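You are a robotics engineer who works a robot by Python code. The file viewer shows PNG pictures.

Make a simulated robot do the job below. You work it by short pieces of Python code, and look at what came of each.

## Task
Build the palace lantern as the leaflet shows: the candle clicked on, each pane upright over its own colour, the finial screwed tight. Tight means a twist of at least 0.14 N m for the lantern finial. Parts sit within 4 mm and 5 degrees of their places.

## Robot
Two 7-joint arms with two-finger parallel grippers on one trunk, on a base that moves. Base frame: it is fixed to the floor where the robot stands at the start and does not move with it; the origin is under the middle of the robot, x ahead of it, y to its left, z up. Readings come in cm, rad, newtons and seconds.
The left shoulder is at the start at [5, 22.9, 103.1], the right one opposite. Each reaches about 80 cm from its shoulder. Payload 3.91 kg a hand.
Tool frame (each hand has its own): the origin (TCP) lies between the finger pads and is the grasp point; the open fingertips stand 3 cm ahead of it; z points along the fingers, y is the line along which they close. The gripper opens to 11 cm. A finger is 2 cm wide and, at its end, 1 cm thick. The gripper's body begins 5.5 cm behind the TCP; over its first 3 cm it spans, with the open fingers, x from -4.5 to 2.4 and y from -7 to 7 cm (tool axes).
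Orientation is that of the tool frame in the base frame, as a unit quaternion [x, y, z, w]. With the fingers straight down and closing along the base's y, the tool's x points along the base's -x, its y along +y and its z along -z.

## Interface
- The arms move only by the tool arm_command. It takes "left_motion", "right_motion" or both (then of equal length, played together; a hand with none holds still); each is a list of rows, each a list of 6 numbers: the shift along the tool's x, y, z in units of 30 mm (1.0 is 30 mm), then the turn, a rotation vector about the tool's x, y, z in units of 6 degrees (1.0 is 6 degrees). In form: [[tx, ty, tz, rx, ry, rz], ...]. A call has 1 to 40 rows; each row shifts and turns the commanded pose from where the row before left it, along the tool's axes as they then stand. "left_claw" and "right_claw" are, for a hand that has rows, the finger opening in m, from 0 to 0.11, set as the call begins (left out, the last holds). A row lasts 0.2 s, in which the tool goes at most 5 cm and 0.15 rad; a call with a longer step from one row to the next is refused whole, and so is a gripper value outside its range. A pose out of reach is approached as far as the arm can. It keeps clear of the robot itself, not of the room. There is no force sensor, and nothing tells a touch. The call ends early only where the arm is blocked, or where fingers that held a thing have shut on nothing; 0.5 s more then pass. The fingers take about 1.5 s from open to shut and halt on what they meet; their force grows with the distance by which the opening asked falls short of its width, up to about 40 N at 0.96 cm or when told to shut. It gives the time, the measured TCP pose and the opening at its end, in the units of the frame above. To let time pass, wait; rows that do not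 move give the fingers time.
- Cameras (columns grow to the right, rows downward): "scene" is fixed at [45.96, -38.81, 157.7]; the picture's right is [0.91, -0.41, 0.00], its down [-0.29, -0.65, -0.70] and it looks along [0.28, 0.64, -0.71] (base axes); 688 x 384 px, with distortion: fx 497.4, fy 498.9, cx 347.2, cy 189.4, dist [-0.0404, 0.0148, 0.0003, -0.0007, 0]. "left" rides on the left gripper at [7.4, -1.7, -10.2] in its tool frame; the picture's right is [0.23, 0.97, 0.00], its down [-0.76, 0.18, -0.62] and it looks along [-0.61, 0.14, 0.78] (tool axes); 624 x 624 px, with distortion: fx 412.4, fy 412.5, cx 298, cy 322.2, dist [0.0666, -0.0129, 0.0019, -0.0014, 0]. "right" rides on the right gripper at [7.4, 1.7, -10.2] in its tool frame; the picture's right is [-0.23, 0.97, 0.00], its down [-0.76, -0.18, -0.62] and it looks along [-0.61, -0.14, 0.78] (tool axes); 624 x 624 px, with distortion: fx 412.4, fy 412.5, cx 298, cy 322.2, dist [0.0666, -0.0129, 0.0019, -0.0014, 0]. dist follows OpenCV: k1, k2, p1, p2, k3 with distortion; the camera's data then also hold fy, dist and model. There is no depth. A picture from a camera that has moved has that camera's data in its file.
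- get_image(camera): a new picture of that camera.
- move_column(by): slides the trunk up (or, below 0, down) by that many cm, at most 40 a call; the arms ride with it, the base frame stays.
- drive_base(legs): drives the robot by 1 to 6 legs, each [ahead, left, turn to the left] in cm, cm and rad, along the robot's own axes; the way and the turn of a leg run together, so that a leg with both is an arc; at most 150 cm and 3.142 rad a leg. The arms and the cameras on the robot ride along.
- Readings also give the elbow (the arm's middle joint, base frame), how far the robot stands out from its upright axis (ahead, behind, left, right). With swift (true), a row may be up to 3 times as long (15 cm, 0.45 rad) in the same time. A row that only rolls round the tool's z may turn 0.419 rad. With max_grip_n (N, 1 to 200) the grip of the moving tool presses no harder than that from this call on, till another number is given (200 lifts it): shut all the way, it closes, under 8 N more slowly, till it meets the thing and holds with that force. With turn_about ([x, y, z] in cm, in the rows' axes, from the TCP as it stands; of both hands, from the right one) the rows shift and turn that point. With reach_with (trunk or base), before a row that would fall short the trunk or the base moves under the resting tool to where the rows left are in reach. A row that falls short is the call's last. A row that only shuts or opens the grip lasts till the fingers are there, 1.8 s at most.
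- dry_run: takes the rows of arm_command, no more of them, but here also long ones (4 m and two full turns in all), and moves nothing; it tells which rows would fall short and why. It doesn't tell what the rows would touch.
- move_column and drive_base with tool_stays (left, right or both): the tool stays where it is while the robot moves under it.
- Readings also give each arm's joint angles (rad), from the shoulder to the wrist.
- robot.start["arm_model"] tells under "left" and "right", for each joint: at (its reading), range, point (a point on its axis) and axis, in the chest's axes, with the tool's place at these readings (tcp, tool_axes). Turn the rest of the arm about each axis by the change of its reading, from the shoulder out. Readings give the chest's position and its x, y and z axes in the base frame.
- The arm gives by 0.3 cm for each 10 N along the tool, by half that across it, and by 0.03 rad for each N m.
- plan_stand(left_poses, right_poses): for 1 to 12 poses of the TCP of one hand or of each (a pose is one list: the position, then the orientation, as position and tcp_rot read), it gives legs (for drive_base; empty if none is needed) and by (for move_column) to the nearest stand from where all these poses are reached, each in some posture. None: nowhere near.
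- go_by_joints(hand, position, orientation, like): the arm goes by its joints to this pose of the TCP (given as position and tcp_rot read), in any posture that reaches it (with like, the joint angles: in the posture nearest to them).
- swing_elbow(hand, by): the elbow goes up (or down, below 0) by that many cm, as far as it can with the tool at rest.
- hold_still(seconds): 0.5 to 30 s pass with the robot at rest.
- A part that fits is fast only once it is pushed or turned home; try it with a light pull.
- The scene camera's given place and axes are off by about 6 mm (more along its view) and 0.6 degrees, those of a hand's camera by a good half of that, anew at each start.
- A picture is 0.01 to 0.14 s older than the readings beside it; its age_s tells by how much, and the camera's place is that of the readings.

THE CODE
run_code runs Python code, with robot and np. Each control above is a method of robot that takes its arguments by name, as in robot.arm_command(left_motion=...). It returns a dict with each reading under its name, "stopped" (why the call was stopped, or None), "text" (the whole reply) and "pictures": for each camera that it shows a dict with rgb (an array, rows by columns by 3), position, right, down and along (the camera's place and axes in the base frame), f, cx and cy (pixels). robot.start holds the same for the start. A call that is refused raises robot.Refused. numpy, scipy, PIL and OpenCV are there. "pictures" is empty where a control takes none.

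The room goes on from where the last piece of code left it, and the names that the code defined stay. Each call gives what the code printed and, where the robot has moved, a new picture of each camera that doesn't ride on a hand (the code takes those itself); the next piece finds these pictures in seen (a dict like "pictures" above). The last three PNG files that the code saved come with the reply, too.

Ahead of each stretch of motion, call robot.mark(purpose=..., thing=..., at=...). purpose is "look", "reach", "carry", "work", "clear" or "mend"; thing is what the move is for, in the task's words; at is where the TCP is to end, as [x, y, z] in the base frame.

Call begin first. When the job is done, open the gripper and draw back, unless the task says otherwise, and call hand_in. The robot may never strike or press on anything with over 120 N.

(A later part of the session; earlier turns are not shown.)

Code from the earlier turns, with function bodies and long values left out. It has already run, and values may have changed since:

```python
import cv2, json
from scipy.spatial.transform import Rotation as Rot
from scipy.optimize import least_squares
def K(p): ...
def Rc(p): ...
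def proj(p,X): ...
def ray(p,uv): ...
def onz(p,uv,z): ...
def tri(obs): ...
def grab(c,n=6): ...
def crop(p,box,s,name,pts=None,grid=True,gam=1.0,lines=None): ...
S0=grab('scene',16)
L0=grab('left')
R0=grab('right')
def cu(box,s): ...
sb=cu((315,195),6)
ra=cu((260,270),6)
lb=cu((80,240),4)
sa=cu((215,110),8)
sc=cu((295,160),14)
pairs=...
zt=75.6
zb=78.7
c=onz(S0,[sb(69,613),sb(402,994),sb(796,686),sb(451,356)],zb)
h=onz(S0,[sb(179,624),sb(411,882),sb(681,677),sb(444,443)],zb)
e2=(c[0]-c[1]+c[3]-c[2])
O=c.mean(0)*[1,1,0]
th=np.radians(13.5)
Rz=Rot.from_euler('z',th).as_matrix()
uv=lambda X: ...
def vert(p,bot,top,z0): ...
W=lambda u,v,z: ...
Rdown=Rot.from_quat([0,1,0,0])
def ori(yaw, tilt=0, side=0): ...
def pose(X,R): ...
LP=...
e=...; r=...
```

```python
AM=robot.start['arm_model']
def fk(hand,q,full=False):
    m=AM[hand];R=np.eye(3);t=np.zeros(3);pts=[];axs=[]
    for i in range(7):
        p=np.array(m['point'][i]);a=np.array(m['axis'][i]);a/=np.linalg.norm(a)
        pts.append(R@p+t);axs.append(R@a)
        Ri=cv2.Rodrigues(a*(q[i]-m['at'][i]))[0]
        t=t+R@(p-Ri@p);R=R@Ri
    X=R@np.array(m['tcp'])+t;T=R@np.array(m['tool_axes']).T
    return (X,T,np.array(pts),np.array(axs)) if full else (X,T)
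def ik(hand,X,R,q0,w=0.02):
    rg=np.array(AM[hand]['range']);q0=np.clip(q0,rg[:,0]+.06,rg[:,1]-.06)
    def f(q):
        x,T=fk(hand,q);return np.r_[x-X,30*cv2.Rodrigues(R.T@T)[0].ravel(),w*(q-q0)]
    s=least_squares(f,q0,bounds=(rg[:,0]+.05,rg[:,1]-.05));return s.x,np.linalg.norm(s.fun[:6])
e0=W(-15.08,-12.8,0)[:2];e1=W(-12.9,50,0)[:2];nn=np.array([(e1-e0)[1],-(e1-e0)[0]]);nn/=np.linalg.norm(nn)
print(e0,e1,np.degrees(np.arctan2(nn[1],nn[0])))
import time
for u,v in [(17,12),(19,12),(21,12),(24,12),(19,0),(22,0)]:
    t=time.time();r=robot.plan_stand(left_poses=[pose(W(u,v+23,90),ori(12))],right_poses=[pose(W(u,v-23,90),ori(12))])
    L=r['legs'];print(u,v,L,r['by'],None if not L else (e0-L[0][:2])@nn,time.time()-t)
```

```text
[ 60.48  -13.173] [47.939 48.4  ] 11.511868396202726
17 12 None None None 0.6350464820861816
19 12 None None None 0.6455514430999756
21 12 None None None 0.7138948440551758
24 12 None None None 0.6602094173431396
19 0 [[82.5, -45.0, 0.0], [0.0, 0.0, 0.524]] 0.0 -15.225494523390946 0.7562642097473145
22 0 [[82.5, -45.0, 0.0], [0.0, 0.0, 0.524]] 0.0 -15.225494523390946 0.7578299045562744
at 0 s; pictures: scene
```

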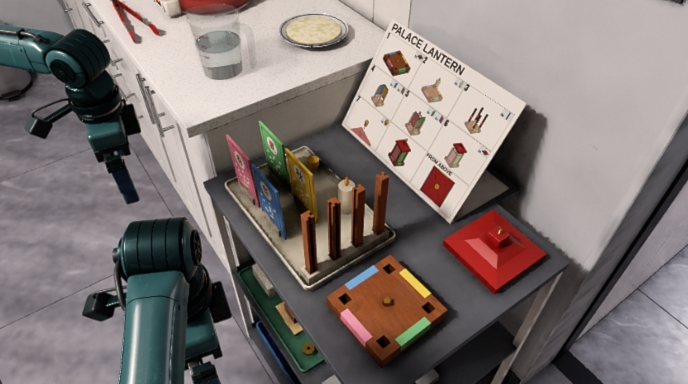

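```python
seq=[('view',W(0,0,105),ori(12)),('candle up',W(9.8,24.8,102),ori(12)),('candle',W(9.8,24.8,84),ori(12)),('c place',W(0,0,87),ori(12)),('p1',W(-6,15,92),ori(12)),('NL',W(-5.4,5.4,98),ori(14)),('p4',W(10,15,92),ori(12)),('NR hi',W(-5.4,-5.4,110),ori(14)),
('blue',W(-5.7,31,90),ori(102)),('blue hi',W(0,5.4,108),ori(14)),('blue in',W(0,5.4,93),ori(14)),('yel',W(2,31,90),ori(102)),('yel mid',W(3,15,110),ori(14)),('yel hi',W(5.4,0,108),ori(-76)),('yel in',W(5.4,0,93),ori(-76)),('green',W(2,42,90),ori(-78)),('green hi',W(0,-5.4,108),ori(14)),('pink',W(-5.7,42,90),ori(102)),('pink hi',W(-5.4,0,108),ori(104)),('roof',W(27,-2.7,84),ori(11)),('roof on',W(0,0,104),ori(14)),('fin',W(11.5,40,81),ori(12)),('fin on',W(0,0,104),ori(12))]
def sim(bx,by,hd,dz,seq=seq,hand='left',q=None):
    Rb=Rot.from_euler('z',hd,degrees=True).as_matrix();q=np.array(AM[hand]['at']) if q is None else np.array(q)
    print('stand',bx,by,hd,dz,'gap',(e0-[bx,by])@nn)
    for n,X,R in seq:
        Xc=Rb.T@(X-[bx,by,103.06+dz]);q,e=ik(hand,Xc,Rb.T@R.as_matrix(),q)
        el=Rb@fk(hand,q,True)[2][3]+[bx,by,103.06+dz]
        print('%-10s'%n,q.round(2),round(e,2),el.round(0))
sim(24,-5,-35,5)
```

```text
stand 24 -5 -35 5 gap 34.11484698682075
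view       [-0.04  2.31  0.17  2.02  2.29 -1.36  1.28] 0.0 [ 57.  28. 129.]
candle up  [ 0.58  2.31 -0.8   1.79  2.15 -1.39  0.5 ] 0.0 [ 47.  36. 125.]
candle     [ 0.43  2.1  -1.1   1.87  1.95 -0.9   0.59] 0.0 [ 53.  36. 121.]
c place    [ 0.66  1.32 -0.64  2.17  1.43 -1.71  1.56] 0.0 [ 64.  31. 102.]
p1         [ 2.2   2.06 -1.88  2.46  1.62 -1.96  1.29] 1.45 [ 49.  40. 100.]
NL         [ 2.23  1.57 -1.85  2.38  1.85 -1.83  1.7 ] 0.0 [ 61.  35. 109.]
p4         [ 2.    1.79 -1.83  1.92  1.54 -1.75  0.96] 0.0 [ 55.  38. 106.]
NR hi      [ 2.11  1.05 -1.49  1.97  2.05 -1.95  1.88] 0.0 [ 68.  24. 117.]
blue       [ 1.83  2.52 -1.57  2.31  1.52 -1.85  2.18] 1.65 [ 34.  40. 102.]
blue hi    [ 2.89  1.38 -2.33  2.04  2.02 -1.96  1.52] 0.0 [ 61.  34. 115.]
blue in    [ 2.51  1.62 -2.35  2.24  1.65 -1.72  1.51] 0.0 [ 60.  36. 107.]
yel        [ 1.89  2.35 -1.63  2.09  1.46 -1.83  2.12] 0.0 [ 39.  41. 102.]
yel mid    [ 0.78  1.95 -0.27  1.95  2.05 -1.94  1.13] 0.0 [ 53.  38. 117.]
yel hi     [-0.3   2.06  0.58  1.78  2.08 -1.69 -0.25] 0.0 [ 62.  29. 123.]
yel in     [-0.47  1.96  0.39  1.97  1.85 -1.34 -0.18] 0.0 [ 63.  30. 118.]
green      [-1.1   0.68  1.59  1.83  1.28 -1.96 -1.45] 0.35 [37. 40. 98.]
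green hi   [-0.79  2.06  1.23  1.86  2.01 -1.81  1.63] 0.0 [ 66.  26. 119.]
pink       [-1.1   0.42  1.65  2.06  1.3  -1.96  1.65] 1.82 [29. 37. 96.]
pink hi    [ 0.09  2.41  0.21  2.12  2.44 -1.37  2.94] 0.0 [ 53.  28. 131.]
roof       [-1.1   2.52  0.03  0.96  2.8  -1.    0.42] 2.04 [ 71.  12. 118.]
roof on    [-0.02  2.51  0.01  2.04  2.45 -1.18  1.16] 0.0 [ 54.  24. 133.]
fin        [ 0.55  2.07 -1.5   1.49  2.25 -0.83 -0.01] 0.0 [ 52.  38. 119.]
fin on     [-0.03  2.36  0.11  2.04  2.32 -1.28  1.24] 0.0 [ 56.  27. 130.]
at 0 s; pictures: none, as the robot has not moved
```

```python
def ik2(hand,X,R,q0):
    rg=np.array(AM[hand]['range']);mid=rg.mean(1);hw=(rg[:,1]-rg[:,0])/2
    def f(q):
        x,T=fk(hand,q);return np.r_[x-X,30*cv2.Rodrigues(R.T@T)[0].ravel(),0.1*((q-mid)/hw)**3]
    s=least_squares(f,q0,bounds=(rg[:,0],rg[:,1]),max_nfev=60);return s.x,np.linalg.norm(s.fun[:6]),np.min(np.minimum(s.x-rg[:,0],rg[:,1]-s.x))
def sim(bx,by,hd,dz,seq=seq,hand='left'):
    Rb=Rot.from_euler('z',hd,degrees=True).as_matrix()
    print('stand',bx,by,hd,dz,'gap',(e0-[bx,by])@nn)
    for n,X,R in seq:
        if n=='roof':R=ori(11,15)
        q=np.array(AM[hand]['at']);xx=-R.as_matrix()[:,0];q[6]=np.clip(q[6]+np.arctan2(xx[1],xx[0]),-2.9,2.9)
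        Xc=Rb.T@(X-[bx,by,103.06+dz]);q,e,m=ik2(hand,Xc,Rb.T@R.as_matrix(),q)
        el=Rb@fk(hand,q,True)[2][3]+[bx,by,103.06+dz]
        print('%-10s'%n,q.round(2),round(e,2),round(m,2),el.round(0))
sim(23,-10,-30,8)
sim(19,-6,-22,8)
```

```text
stand 23 -10 -30 8 gap 36.09258494423049
view       [-0.2   2.06  0.36  2.01  2.06 -1.49  1.29] 0.0 0.5 [ 56.  28. 126.]
candle up  [ 0.76  2.02 -0.81  1.66  1.89 -1.55  0.49] 0.0 0.45 [ 47.  36. 121.]
candle     [-0.76  1.12  0.86  1.67  1.25 -1.65  0.49] 0.0 0.36 [ 47.  36. 101.]
c place    [-0.63  2.03  0.25  2.09  1.71 -1.02  1.42] 0.0 0.42 [ 61.  26. 121.]
p1         [-0.87  1.02  1.1   2.41  1.44 -1.92  1.08] 0.0 0.08 [ 43.  36. 101.]
NL         [ 0.4   1.83 -0.28  2.34  1.83 -1.5   1.44] 0.0 0.17 [ 53.  34. 119.]
p4         [-0.31  1.27  0.57  1.78  1.34 -1.86  0.78] 0.0 0.15 [ 53.  34. 103.]
NR hi      [-0.35  2.19  0.7   2.01  2.21 -1.55  1.52] 0.0 0.37 [ 58.  25. 128.]
blue       [ 1.21  2.44 -1.57  2.17  1.67 -1.23  2.02] 0.0 0.13 [ 31.  36. 119.]
blue hi    [ 0.15  1.95  0.16  2.02  2.04 -1.68  1.24] 0.0 0.33 [ 53.  32. 123.]
blue in    [-0.3   1.49  0.38  2.17  1.55 -1.68  1.33] 0.0 0.32 [ 55.  34. 109.]
yel        [-0.84  0.85  1.27  1.92  1.21 -1.97  1.92] 0.0 0.03 [39. 35. 98.]
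yel mid    [ 0.6   2.07 -0.36  1.89  2.06 -1.71  0.89] 0.0 0.29 [ 47.  34. 124.]
yel hi     [-0.3   2.1   0.45  1.76  2.09 -1.56 -0.41] 0.0 0.45 [ 58.  27. 126.]
yel in     [-0.57  2.    0.36  1.9   1.85 -1.23 -0.33] 0.0 0.56 [ 60.  27. 122.]
green      [-0.93  0.82  1.45  1.63  1.14 -1.94 -1.59] 0.0 0.07 [37. 36. 99.]
green hi   [-0.44  2.18  0.65  1.87  2.13 -1.52  1.38] 0.0 0.39 [ 59.  24. 127.]
pink       [-1.02  0.59  1.55  1.87  1.2  -1.96  1.55] 0.0 0.04 [30. 34. 98.]
pink hi    [ 0.03  2.24  0.22  2.14  2.27 -1.4   2.91] 0.0 0.09 [ 52.  27. 131.]
roof       [-1.15  2.57  0.01  1.04  2.69 -0.66  0.48] 1.19 0.0 [ 68.  10. 120.]
roof on    [-0.2   2.06  0.33  2.02  2.05 -1.45  1.32] 0.0 0.49 [ 56.  28. 126.]
fin        [-0.69  1.03  0.99  1.22  1.11 -1.63 -0.04] 0.0 0.38 [45. 35. 99.]
fin on     [-0.2   2.06  0.33  2.02  2.05 -1.45  1.29] 0.0 0.49 [ 56.  28. 126.]
stand 19 -6 -22 8 gap 39.21383483113804
view       [-0.73  2.33  0.82  1.7   2.1  -1.45  1.23] 0.0 0.24 [ 55.  27. 127.]
candle up  [-0.22  1.97  0.12  1.49  1.97 -1.49  0.57] 0.0 0.52 [ 47.  38. 123.]
candle     [-0.72  1.91  0.17  1.51  1.9  -1.04  0.59] 0.0 0.44 [ 51.  37. 118.]
c place    [-1.02  2.38  0.62  1.77  1.9  -0.99  1.32] 0.0 0.13 [ 59.  25. 122.]
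p1         [-0.15  1.89 -0.02  2.22  1.72 -1.25  1.24] 0.0 0.29 [ 46.  39. 120.]
NL         [-0.59  2.16  0.58  2.07  1.96 -1.27  1.4 ] 0.0 0.41 [ 52.  32. 125.]
p4         [-0.76  2.1   0.4   1.54  1.99 -1.18  0.77] 0.0 0.4 [ 54.  33. 122.]
NR hi      [-0.76  2.45  1.03  1.68  2.17 -1.55  1.44] 0.0 0.11 [ 56.  24. 129.]
blue       [-0.83  1.01  1.06  2.14  1.33 -1.89  2.23] 0.0 0.12 [ 33.  42. 100.]
blue hi    [-0.54  2.22  0.7   1.75  2.12 -1.53  1.18] 0.0 0.34 [ 52.  31. 127.]
blue in    [-0.76  2.2   0.54  1.89  1.92 -1.15  1.26] 0.0 0.36 [ 55.  31. 124.]
yel        [-0.31  1.06  0.7   1.84  1.16 -2.    2.09] 0.0 0.01 [40. 40. 97.]
yel mid    [-0.25  2.09  0.42  1.69  2.08 -1.63  0.94] 0.0 0.37 [ 47.  36. 126.]
yel hi     [-0.8   2.39  0.86  1.42  2.12 -1.55 -0.48] 0.0 0.18 [ 56.  25. 127.]
yel in     [-0.99  2.37  0.71  1.56  2.02 -1.18 -0.42] 0.0 0.17 [ 59.  25. 123.]
green      [-0.84  1.11  1.13  1.64  1.28 -1.81 -1.33] 0.0 0.19 [ 35.  43. 102.]
green hi   [-0.7   2.56  0.75  1.52  2.28 -1.41  1.21] 0.0 0.01 [ 55.  21. 130.]
pink       [-0.84  0.86  1.26  1.93  1.22 -1.97  1.81] 0.0 0.04 [29. 41. 98.]
pink hi    [-0.54  2.37  0.73  1.85  2.22 -1.42  2.92] 0.0 0.08 [ 52.  27. 130.]
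roof       [-1.15  2.57  0.39  1.1   2.21 -0.7   0.76] 8.78 0.0 [ 61.  19. 120.]
roof on    [-0.74  2.32  0.81  1.71  2.09 -1.42  1.27] 0.0 0.24 [ 55.  27. 126.]
fin        [-0.15  1.5  -0.13  1.16  1.62 -1.29  0.18] 0.0 0.72 [ 45.  41. 108.]
fin on     [-0.75  2.32  0.81  1.71  2.08 -1.42  1.24] 0.0 0.24 [ 55.  27. 126.]
at 0 s; pictures: none, as the robot has not moved
```

```python
robot.mark(purpose='reach',thing='candle',at=[75.9,29.2,84.0])
rd=robot.drive_base(legs=[[21.6,-2.6,-0.524]])
print(rd['text'])
V={}  # left-camera views with the readings they were taken at
L0['rd']={k:v for k,v in robot.start.items() if k not in('pictures','arm_model')};V['v0']=L0
def shot(name,n=6):
    p=grab('left',n);p['rd']={k:v for k,v in rd.items() if k!='pictures'};V[name]=p;return p
def show(p,name='l.png',s=2.2,gam=0.85): crop(p,(0,0,624,440),s,name,gam=gam)
p=shot('v1');show(p)
```

```text
time: 2.0
left_position: [65.38, -1.78, 104.65]
left_tcp_rot: [0.26, 0.966, 0.001, 0.0]
left_gripper_width: 11.01
left_joint angles: [-0.271, 2.265, 0.632, 1.937, 2.286, -1.559, 0.681]
left_elbow: [53.5, 25.73, 122.65]
right_position: [52.32, -33.99, 101.66]
right_tcp_rot: [0.261, 0.965, 0.0, 0.001]
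right_gripper_width: 10.99
right_joint angles: [1.969, 0.429, -1.506, 1.686, -1.18, 1.751, -1.836]
right_elbow: [29.96, -53.33, 114.78]
trunk travel left (down, up): [-25.1, 25.2]
robot x, y, heading: [19.62, -8.51, -0.53]
stands out: [45.7, 29.5, 53.4, 39.8]
chest position: [19.72, -7.93, 103.1]
chest axes: [[0.8644, -0.5029, 0.0004], [0.5029, 0.8644, -0.0002], [-0.0002, 0.0003, 1.0]]
at 2 s; pictures: scene, l.png
```

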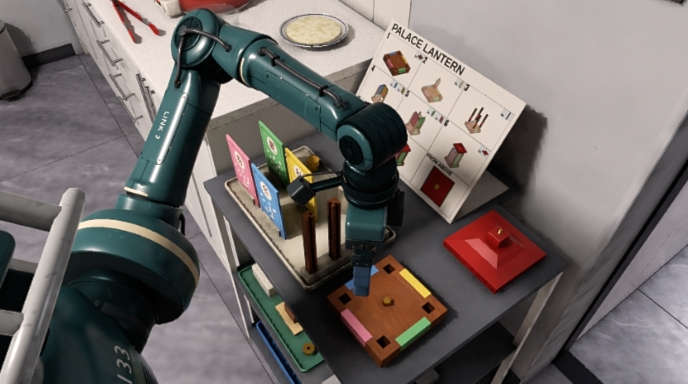

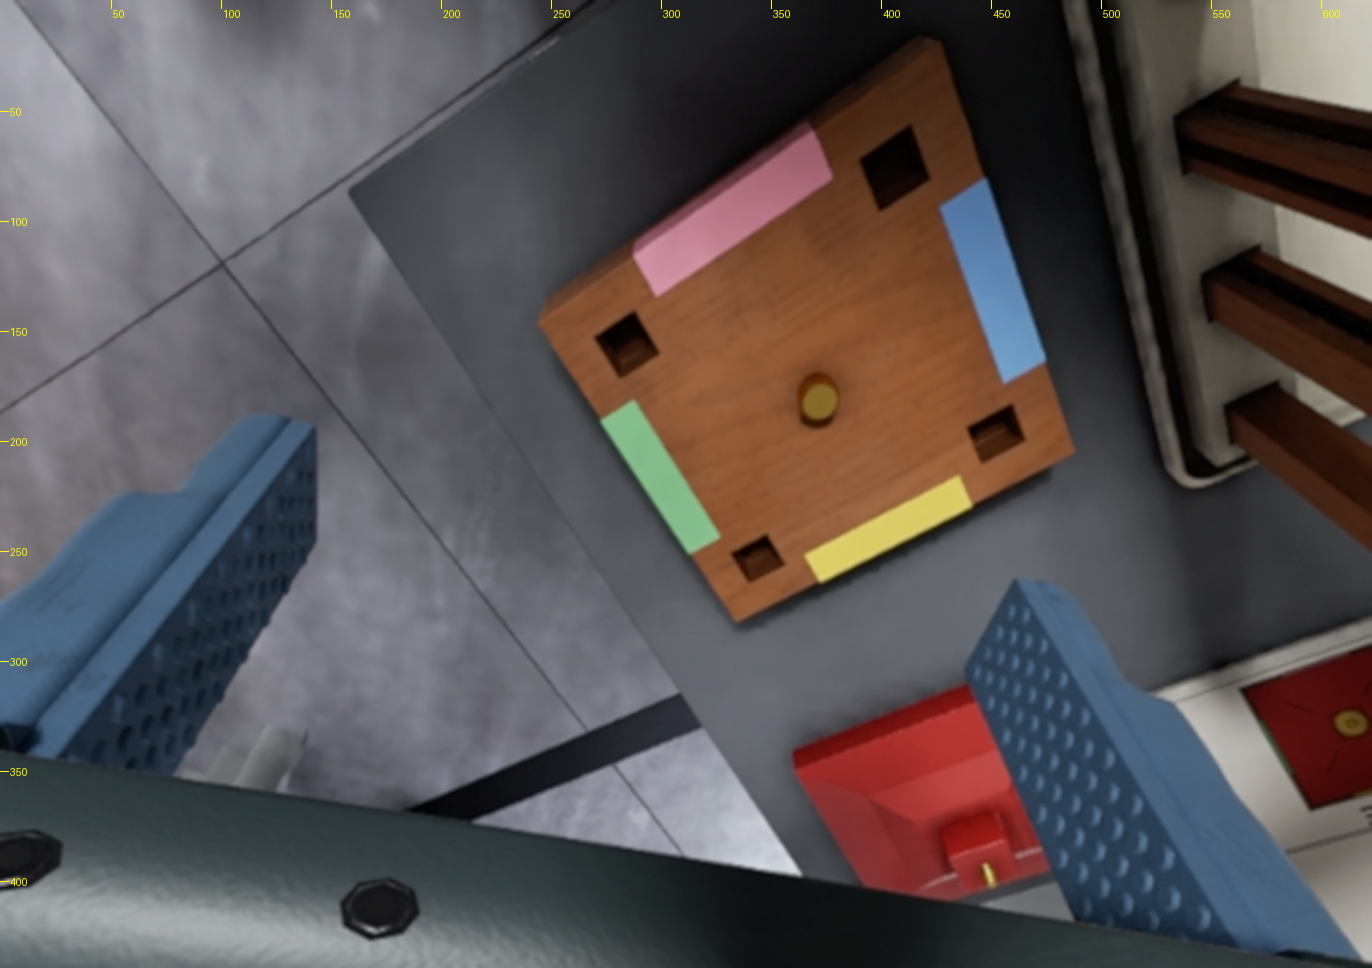

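```python
def tcp(rd,h='left'): return np.array(rd[h+'_position'],float),Rot.from_quat(rd[h+'_tcp_rot'])
for k,p in V.items():
    X,R=tcp(p['rd']);print(k,p['rd']['left_tcp_rot'],p['rd']['left_joint angles'],R.inv().apply(p['position']-X),'\n',(Rc(p)@R.as_matrix()).round(4).tolist())
p=grab('right');X,R=tcp(rd,'right');print(R.inv().apply(p['position']-X));show(p,'r.png',1.2)
for i in range(3): print(robot.get_image(camera='left')['pictures']['left']['position'])
crop(V['v1'],(230,5,500,295),5,'a.png',gam=0.7)
```

```text
v0 [-0.001, 1.0, 0.0, 0.0] [-0.269, 2.265, 0.632, 1.937, 2.286, -1.557, 0.681] [  7.423  -1.715 -10.12 ] 
 [[0.227, 0.9739, -0.0001], [-0.7614, 0.1774, -0.6236], [-0.6073, 0.1416, 0.7818]]
v1 [0.26, 0.966, 0.001, 0.0] [-0.271, 2.265, 0.632, 1.937, 2.286, -1.559, 0.681] [  7.345  -1.697 -10.129] 
 [[0.2269, 0.9739, 0.0023], [-0.7605, 0.1786, -0.6243], [-0.6085, 0.1399, 0.7812]]
[  7.445   1.844 -10.153]
[ 58.17   0.42 114.78]
[ 58.17   0.42 114.78]
[ 58.17   0.42 114.78]
at 2 s; pictures: r.png, a.png
```

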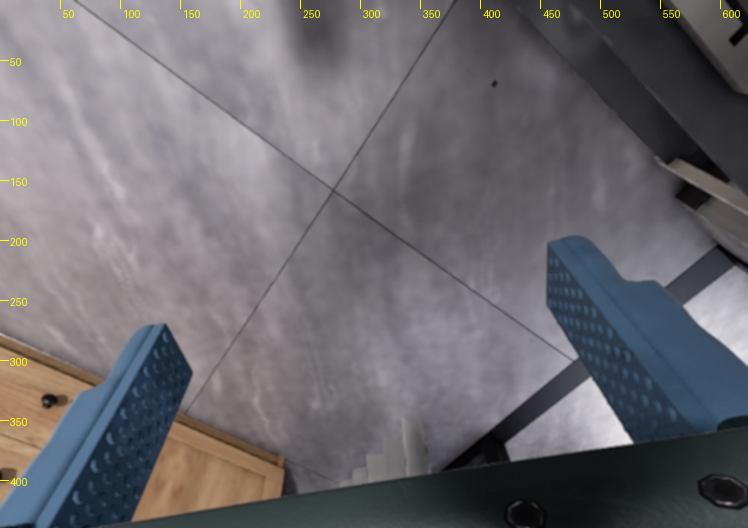

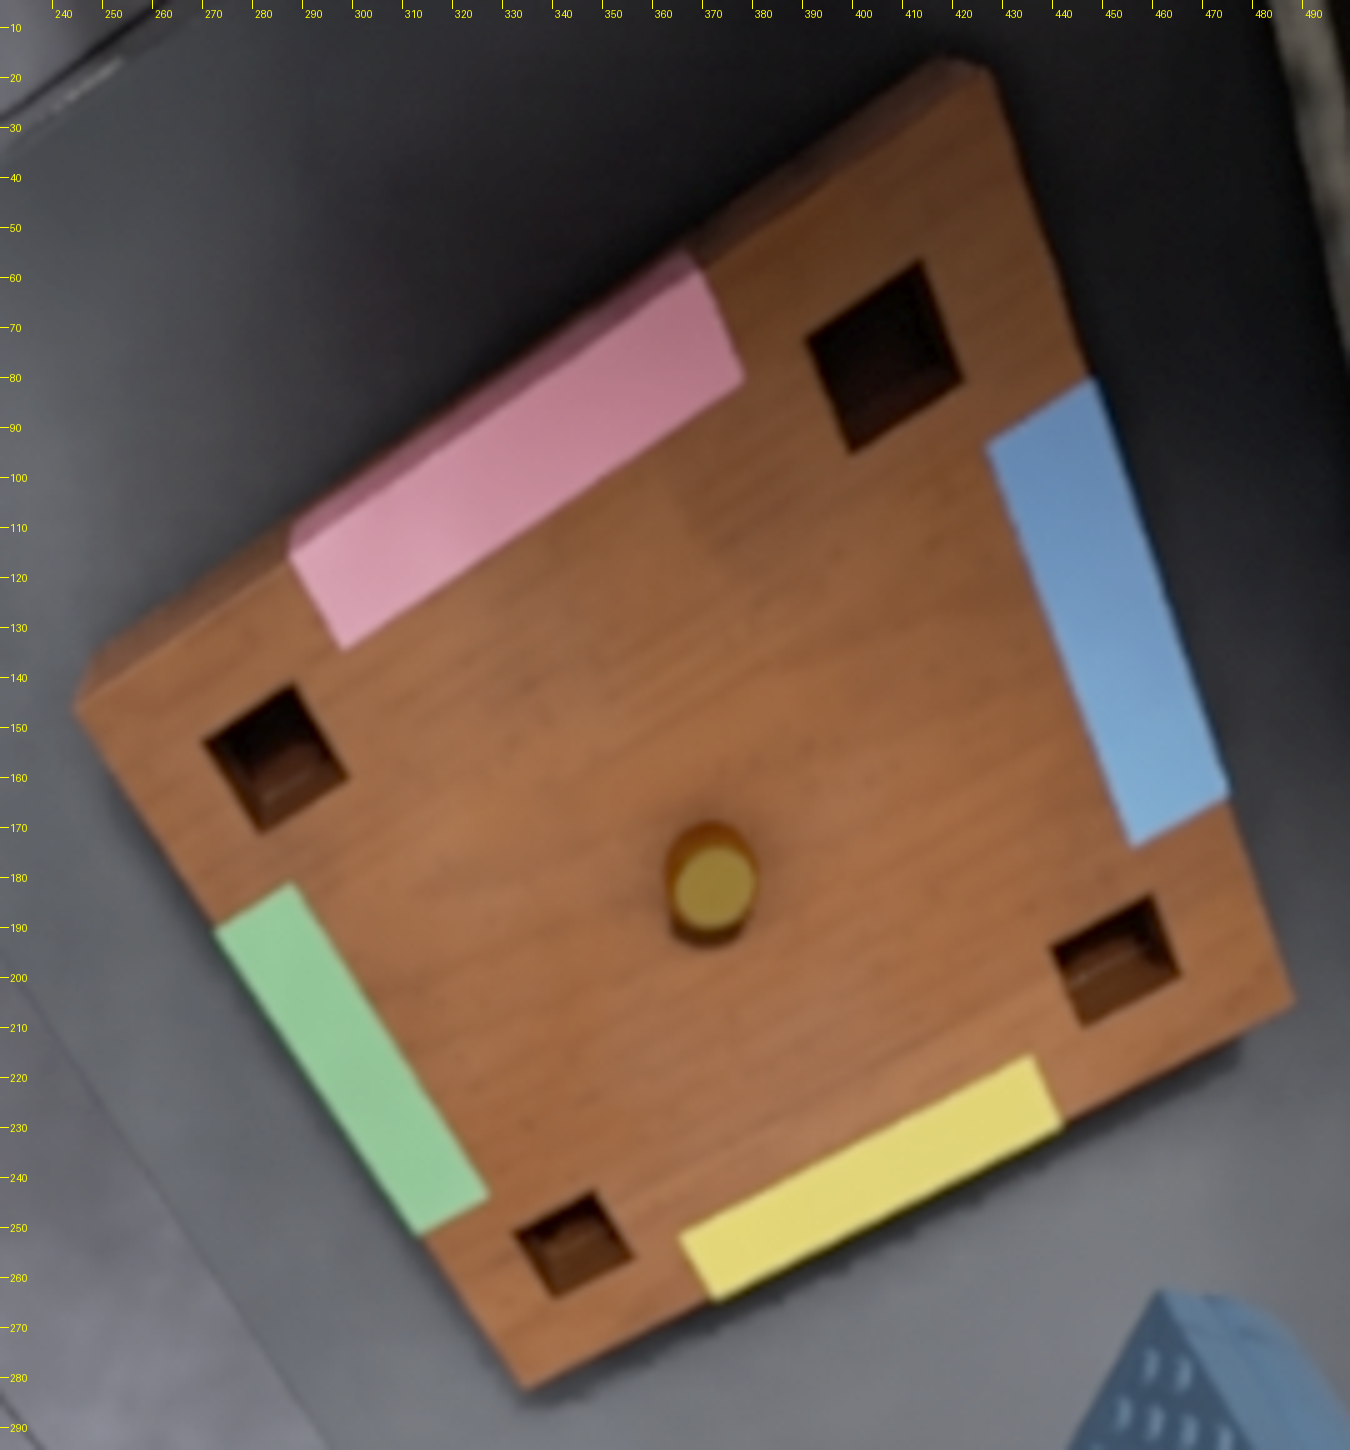

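```python
from scipy.ndimage import map_coordinates, gaussian_filter
def edges(p,segs,rng=3,step=3,thr=4,trim=0.12,pol=None):
    if 'g' not in p: p['g']=np.stack([gaussian_filter(p['rgb'][...,i].astype(float),0.5) for i in range(3)])
    out=[];offs=np.arange(-rng,rng+.01,.25);Hh,Ww=p['rgb'].shape[:2]
    for i,(A,B) in enumerate(segs):
        a,b=proj(p,[A,B]);n=int(np.clip(np.linalg.norm(b-a)/step,3,60));ts=np.linspace(trim,1-trim,n)
        Q=proj(p,A+ts[:,None]*(B-A));d=(b-a)/np.linalg.norm(b-a);nr=np.array([-d[1],d[0]])
        for t,q in zip(ts,Q):
            if not(rng+2<q[0]<Ww-rng-2 and rng+2<q[1]<Hh-rng-2):continue
            if 'mask' in p and p['mask'][int(q[1]),int(q[0])]:continue
            pts=q+offs[:,None,None]*nr+np.array([-1,0,1])[None,:,None]*d
            def sm(pp): return np.stack([map_coordinates(p['g'][c],[pp[...,1],pp[...,0]],order=1).mean(1) for c in range(3)],1)
            dd=sm(pts+.6*nr)-sm(pts-.6*nr);g=np.linalg.norm(dd,axis=1)
            if pol is not None and pol[i] is not None: g=np.abs(dd@pol[i])
            k=g.argmax()
            if g[k]<thr or k<2 or k>len(g)-3:continue
            lo,hi=max(0,k-5),min(len(g),k+6);w=np.clip(g[lo:hi]-.6*g[k],0,None)
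            out.append((i,t,*(q+nr*(w@offs[lo:hi]/w.sum())),*nr))
    return np.array(out).reshape(-1,6)
def eres(p,segs,E):
    if len(E)==0:return np.zeros(0)
    S=np.array(segs)[E[:,0].astype(int)];X=S[:,0]+E[:,1:2]*(S[:,1]-S[:,0])
    return ((proj(p,X)-E[:,2:4])*E[:,4:6]).sum(1)
def fit(ps,model,x0,free=None,rngs=(4,2,1.5),prior=None,verbose=True,**kw):
    if isinstance(ps,dict):ps=[ps]
    x=np.array(x0,float);free=list(range(len(x))) if free is None else free
    for rg in rngs:
        Es=[edges(p,model(x),rg,**kw) for p in ps]
        def f(z):
            y=x.copy();y[free]=z;S=model(y)
            return np.concatenate([eres(p,S,E) for p,E in zip(ps,Es)]+([prior(y)] if prior else []))
        s=least_squares(f,x[free],loss='cauchy',f_scale=0.4);x[free]=s.x
    if verbose:print('fit',x,'n',len(s.fun),'med',np.median(np.abs(s.fun)).round(2))
    return x
def seglines(p,segs): return [proj(p,A+np.linspace(0,1,6)[:,None]*(B-A)) for A,B in segs]
def rect(cx,cy,a,b,z=0):
    c=np.array([[cx-a,cy-b,z],[cx+a,cy-b,z],[cx+a,cy+b,z],[cx-a,cy+b,z]]);return [(c[i],c[(i+1)%4]) for i in range(4)]
def rz(d): return Rot.from_euler('z',d,degrees=True).as_matrix()
def base_local(B,h,a,l,pi,po):
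    s=rect(h,h,a,a)+rect((pi+po)/2,0,(po-pi)/2,l,0.02)+[([B,l+.2,0],[B,B,0]),([B,-l-.2,0],[B,-B,0])]
    s=np.array(s,float);return np.concatenate([s@rz(90*k).T for k in range(4)])
def base_model(x): return base_local(*x[4:10])@rz(x[3]).T+x[:3]
p=V['v1'];aa=cu((230,5),5)
c=onz(p,[aa(992,70),aa(72,708),aa(524,1391),aa(1296,999)],78.7);print(c,c.mean(0))
bx=fit(p,base_model,[*c.mean(0),14.2,7.85,5.4,.95,3.6,6.25,7.88],free=[0,1,3,4,5,6,7,8,9])
crop(p,(230,5,500,295),4,'a.png',gam=0.7,lines=seglines(p,base_model(bx)))
bs=fit(S0,base_model,[72.15,2.8,78.7,14.2,7.85,5.4,.95,3.6,6.25,7.88],free=[0,1,3,4,5,6,7,8,9],rngs=(2,1.5))
```

```text
[[62.657  8.444 78.7  ]
 [66.573 -6.837 78.7  ]
 [81.814 -2.878 78.7  ]
 [77.752 12.375 78.7  ]] [72.199  2.776 78.7  ]
fit [72.22   2.757 78.7   14.576  7.873  5.415  0.917  3.562  6.289  7.939] n 508 med 0.11
fit [72.143  2.782 78.7   14.092  7.868  5.399  0.905  3.565  6.262  7.937] n 218 med 0.08
at 2 s; pictures: a.png
```

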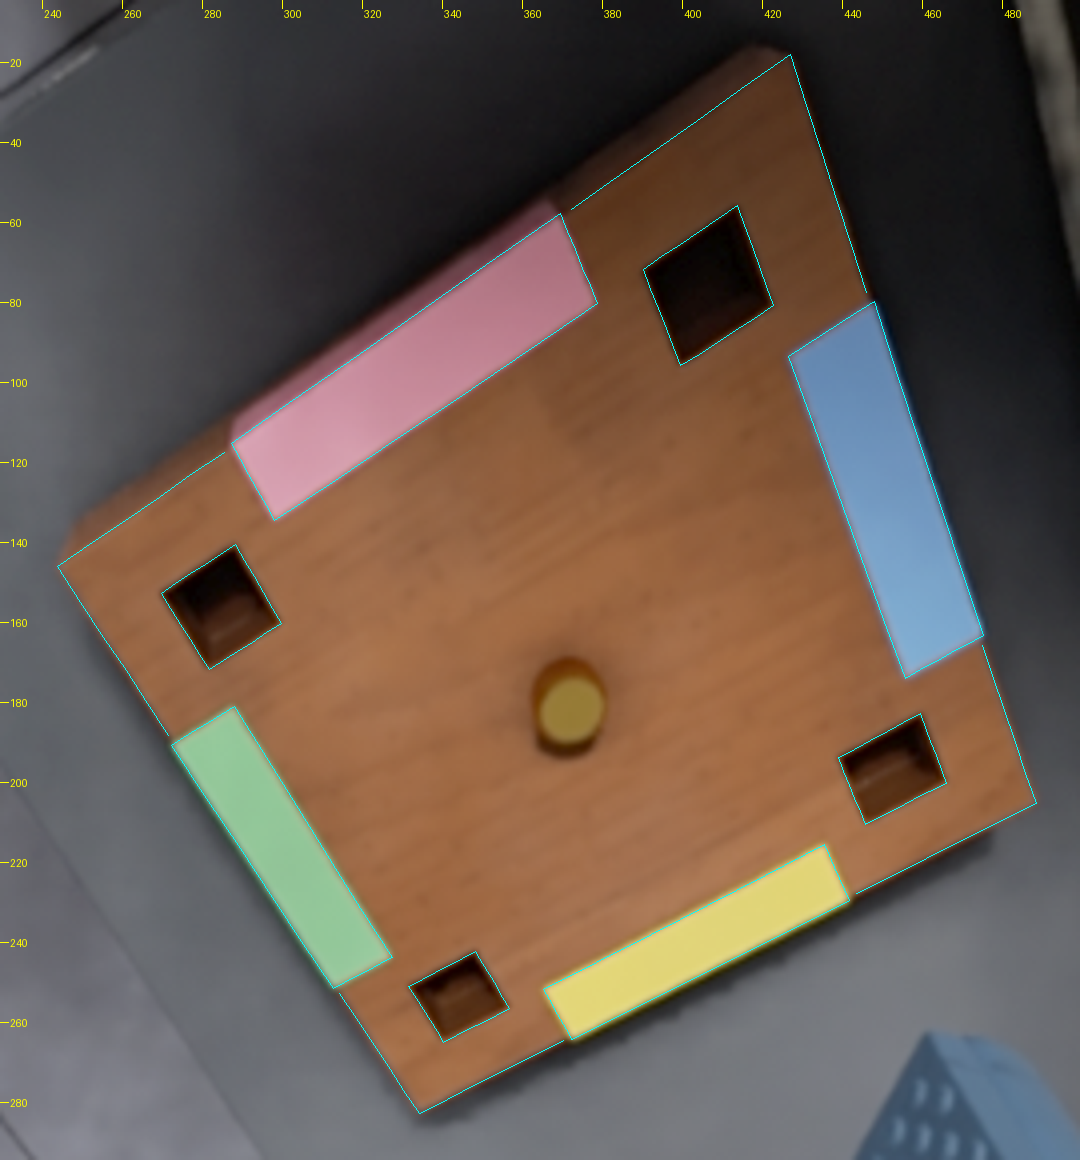

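```python
Cn=np.array([7.39,-1.72,-10.15]);Mn=np.array([[0.2269,0.9739,0.001],[-0.761,0.178,-0.624],[-0.608,0.141,0.7815]]);u_,s_,vt_=np.linalg.svd(Mn);Mn=u_@vt_
def toolcam(p,he=np.zeros(6)):
    q=dict(p);M=Mn@Rot.from_rotvec(he[3:]).as_matrix().T;q['position']=Cn+he[:3];q['right'],q['down'],q['along']=M;return q
t=toolcam(V['v1'])
fs=[(np.array([x,y,3.]),np.array([x,y,-3.])) for x in(-1,1) for y in(-5.5,5.5)]+[(np.array([-1,y,3.]),np.array([1,y,3.])) for y in(-5.5,5.5)]
crop(t,(0,170,170,360),7,'a.png',lines=seglines(t,fs),gam=.7)
crop(t,(425,245,624,440),7,'b.png',lines=seglines(t,fs),gam=.7)
```

```text
at 2 s; pictures: a.png, b.png
```

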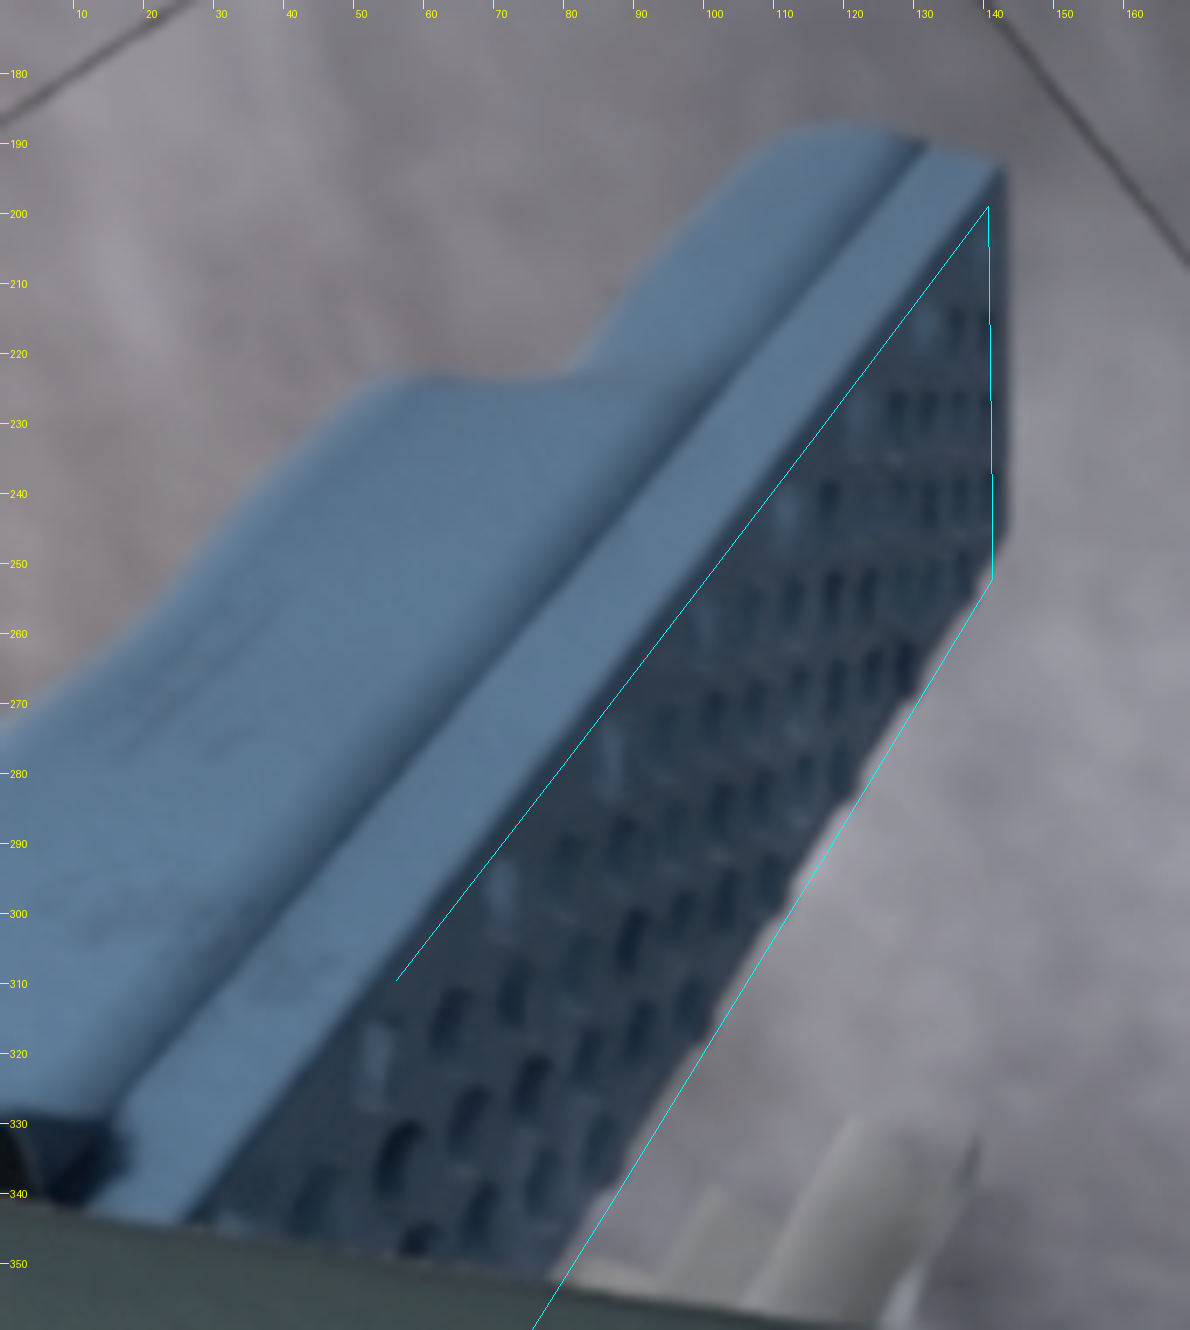

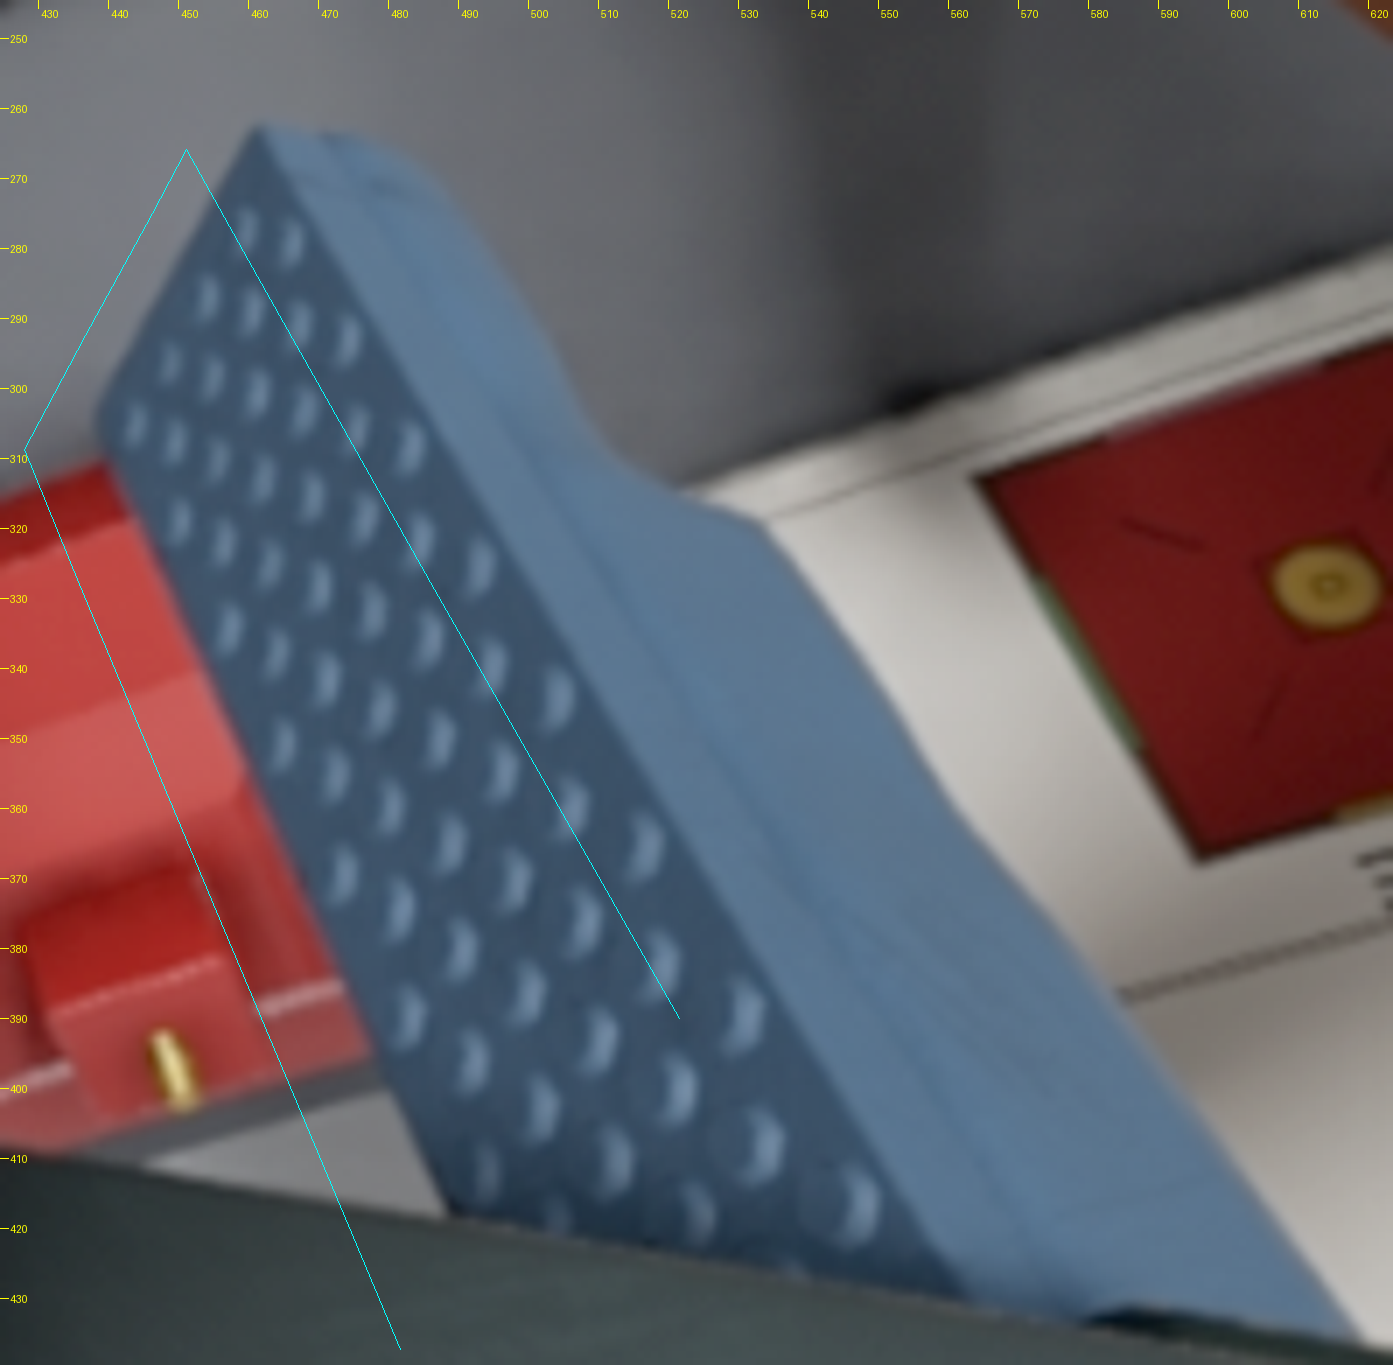

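```python
S1=grab('scene',8)
def box(x0,x1,y0,y1,z0,z1):
    a=rect((x0+x1)/2,(y0+y1)/2,(x1-x0)/2,(y1-y0)/2,z0);b=rect((x0+x1)/2,(y0+y1)/2,(x1-x0)/2,(y1-y0)/2,z1)
    return np.array(a+b+[(i[0],j[0]) for i,j in zip(a,b)])
X,R=tcp(rd);sg=box(-4.5,2.4,-7,7,-8.5,-5.5)@R.as_matrix().T+X
crop(S1,(275,130,425,310),6,'a.png',gam=.6,lines=seglines(S1,sg),pts=proj(S1,X+R.apply(Cn)))
X,R=tcp(robot.start);sg=box(-4.5,2.4,-7,7,-8.5,-5.5)@R.as_matrix().T+X
crop(S0,(10,60,170,215),6,'b.png',gam=.6,lines=seglines(S0,sg),pts=proj(S1,X+R.apply(Cn)))
```

```text
at 2 s; pictures: a.png, b.png
```

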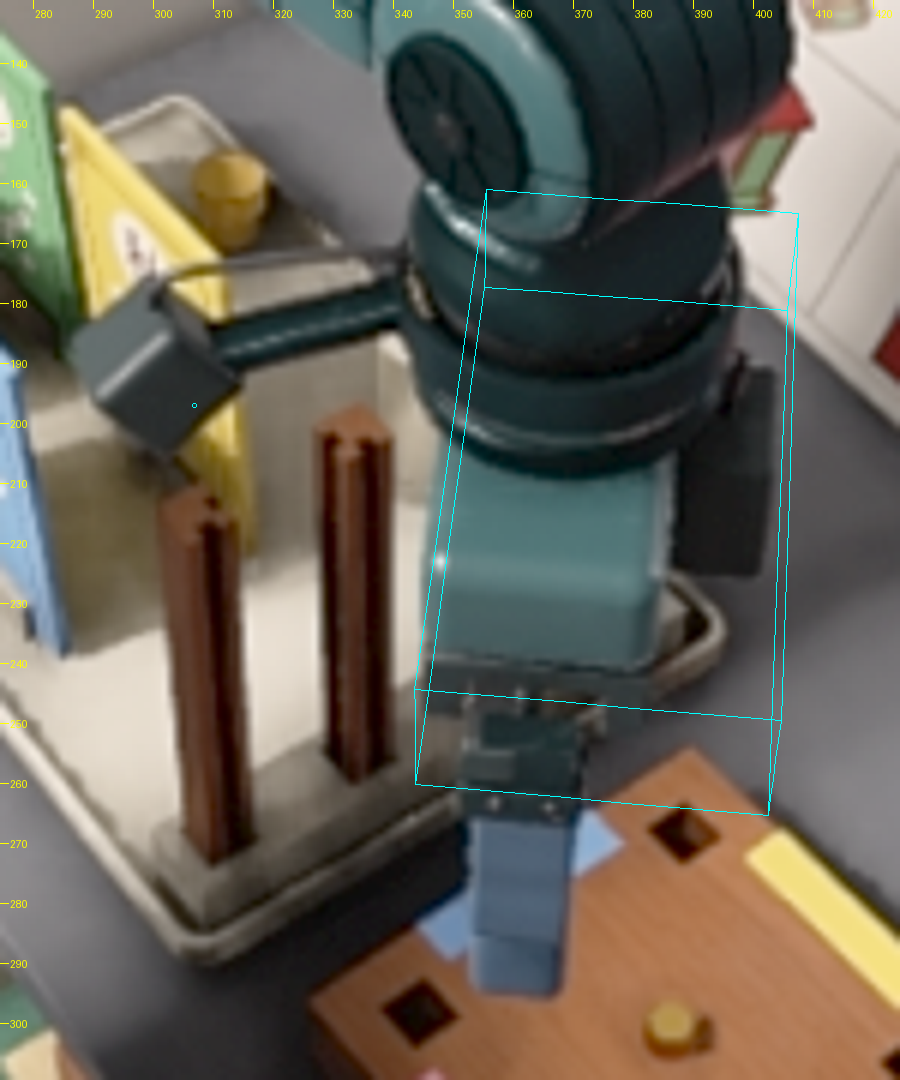

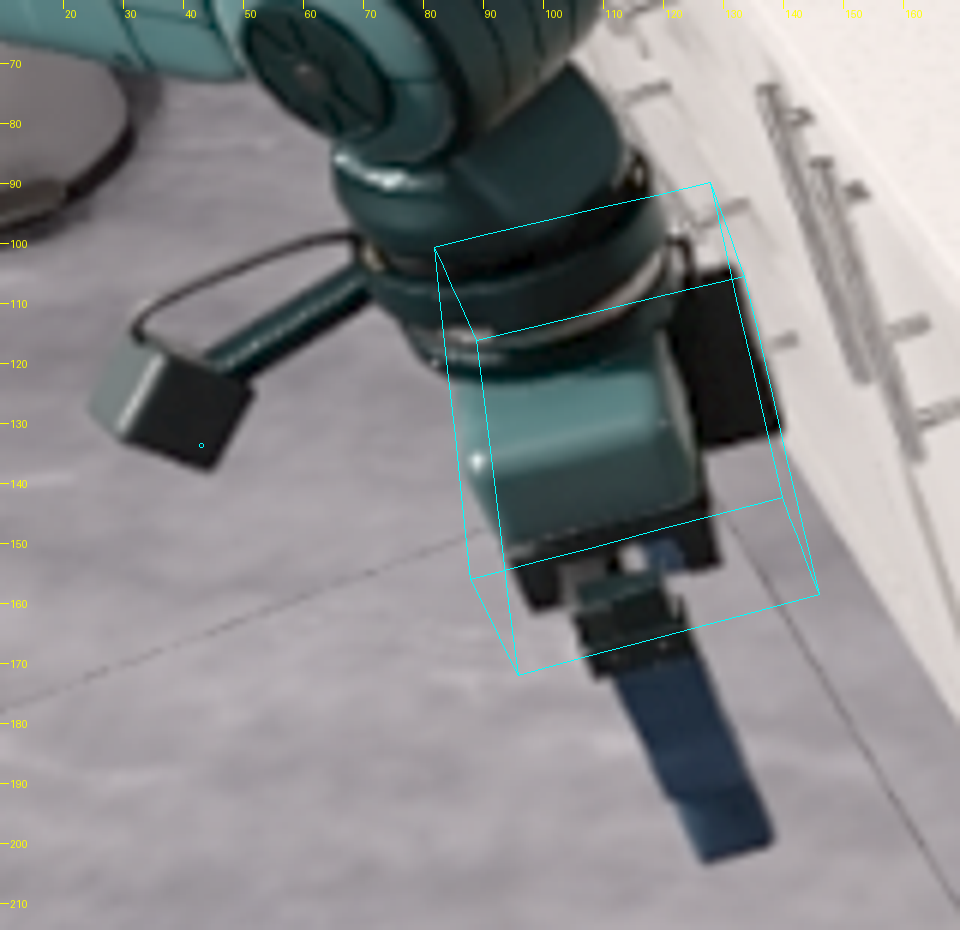

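```python
from scipy.spatial.transform import Slerp
def meas(rd,p=None,h='left'):
    X,R=tcp(rd,h)
    if p is None:p=robot.get_image(camera='left')['pictures']['left']
    R2=Rot.from_matrix(Rc(p).T@Mn);X2=p['position']-R2.apply(Cn)
    x,T=fk(h,rd[h+'_joint angles']);A=np.array(rd['chest axes']).T
    return (X,R),(X2,R2),(A@x+rd['chest position'],Rot.from_matrix(A@T))
m=meas(rd);CMD=[(m[0][0]+m[1][0])/2,Rot.concatenate([m[0][1],m[1][1]]).mean()]
def plan(wps,v=2.5,w=0.13,blend=0.0,nmin=2):
    Xs=[CMD[0]]+[np.array(a,float) for a,b in wps];Rs=[CMD[1]]
    for a,b in wps:Rs.append(Rs[-1] if b is None else b)
    d=np.array([max(np.linalg.norm(Xs[i+1]-Xs[i])/v,(Rs[i].inv()*Rs[i+1]).magnitude()/w,1e-4) for i in range(len(wps))])
    T=np.r_[0,np.cumsum(d)];n=max(nmin,int(np.ceil(T[-1]+(1.6 if T[-1]>2.5 else 0))))
    sp=np.ones(n)
    if T[-1]>2.5: sp[0]=.45;sp[-1]=.3;sp[-2]=.7
    ts=np.clip(np.cumsum(sp)/sp.sum()*T[-1],0,T[-1]);sl=Slerp(T,Rot.concatenate(Rs));Xs=np.array(Xs)
    at=lambda t:np.array([np.interp(t,T,Xs[:,k]) for k in range(3)])
    out=[]
    for t in ts:
        b=min(blend,t,T[-1]-t);out.append((np.mean([at(t+s*b) for s in np.linspace(-1,1,7)],0),sl(t)))
    return out
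def torows(path):
    X,R=CMD;rows=[]
    for X2,R2 in path:
        rows.append([*map(float,R.inv().apply(X2-X)/3),*map(float,np.degrees((R.inv()*R2).as_rotvec())/6)]);X,R=X2,R2
    return rows
LOG=[]
def report():
    m=meas(rd);LOG.append((CMD[0].copy(),CMD[1],m))
    print('t',rd['time'],'stop',rd['stopped'],'cmd',CMD[0].round(2),'w',rd['left_gripper_width'],'q',rd['left_joint angles'],'chest z',rd['chest position'][2])
    print('   dev cm',*[(a-CMD[0]).round(2) for a,b in m],' mrad',*[((b*CMD[1].inv()).as_rotvec()*1e3).round(1) for a,b in m])
def send(path,claw=None,**kw):
    global rd
    if claw is not None:kw['left_claw']=claw/100
    rd=robot.arm_command(left_motion=torows(path),**kw);CMD[0],CMD[1]=path[-1]
    if rd['stopped']:print(rd['text'])
    report()
def go(wps,claw=None,v=2.5,w=0.13,blend=0.0,nmin=2,**kw): send(plan(wps,v,w,blend,nmin),claw,**kw)
def dry(wps,**kw): print(robot.dry_run(left_motion=torows(plan(wps,**kw)))['text'])
def grip(cm,**kw): send([(CMD[0],CMD[1])],cm,**kw)
dry([(W(-2,9,103),ori(12.3)),(W(9.8,24.8,98),None),(W(9.8,24.8,84),None)])
go([(W(-2,9,103),ori(12.3))],claw=6)
p=shot('v2');show(p)
```

```text
every row is in reach
t 4.0 stop None cmd [ 68.11  11.08 103.  ] w 5.94 q [0.161, 1.95, 0.218, 1.944, 2.075, -1.77, 1.182] chest z 103.05
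   dev cm [ 0.12 -0.25 -0.04] [ 0.14 -0.06 -0.05] [ 0.12 -0.16 -0.05]  mrad [-2.6  5.8 -0.2] [-3.8  4.6  3.1] [-2.1  4.1  3.8]
at 4 s; pictures: scene, l.png
```

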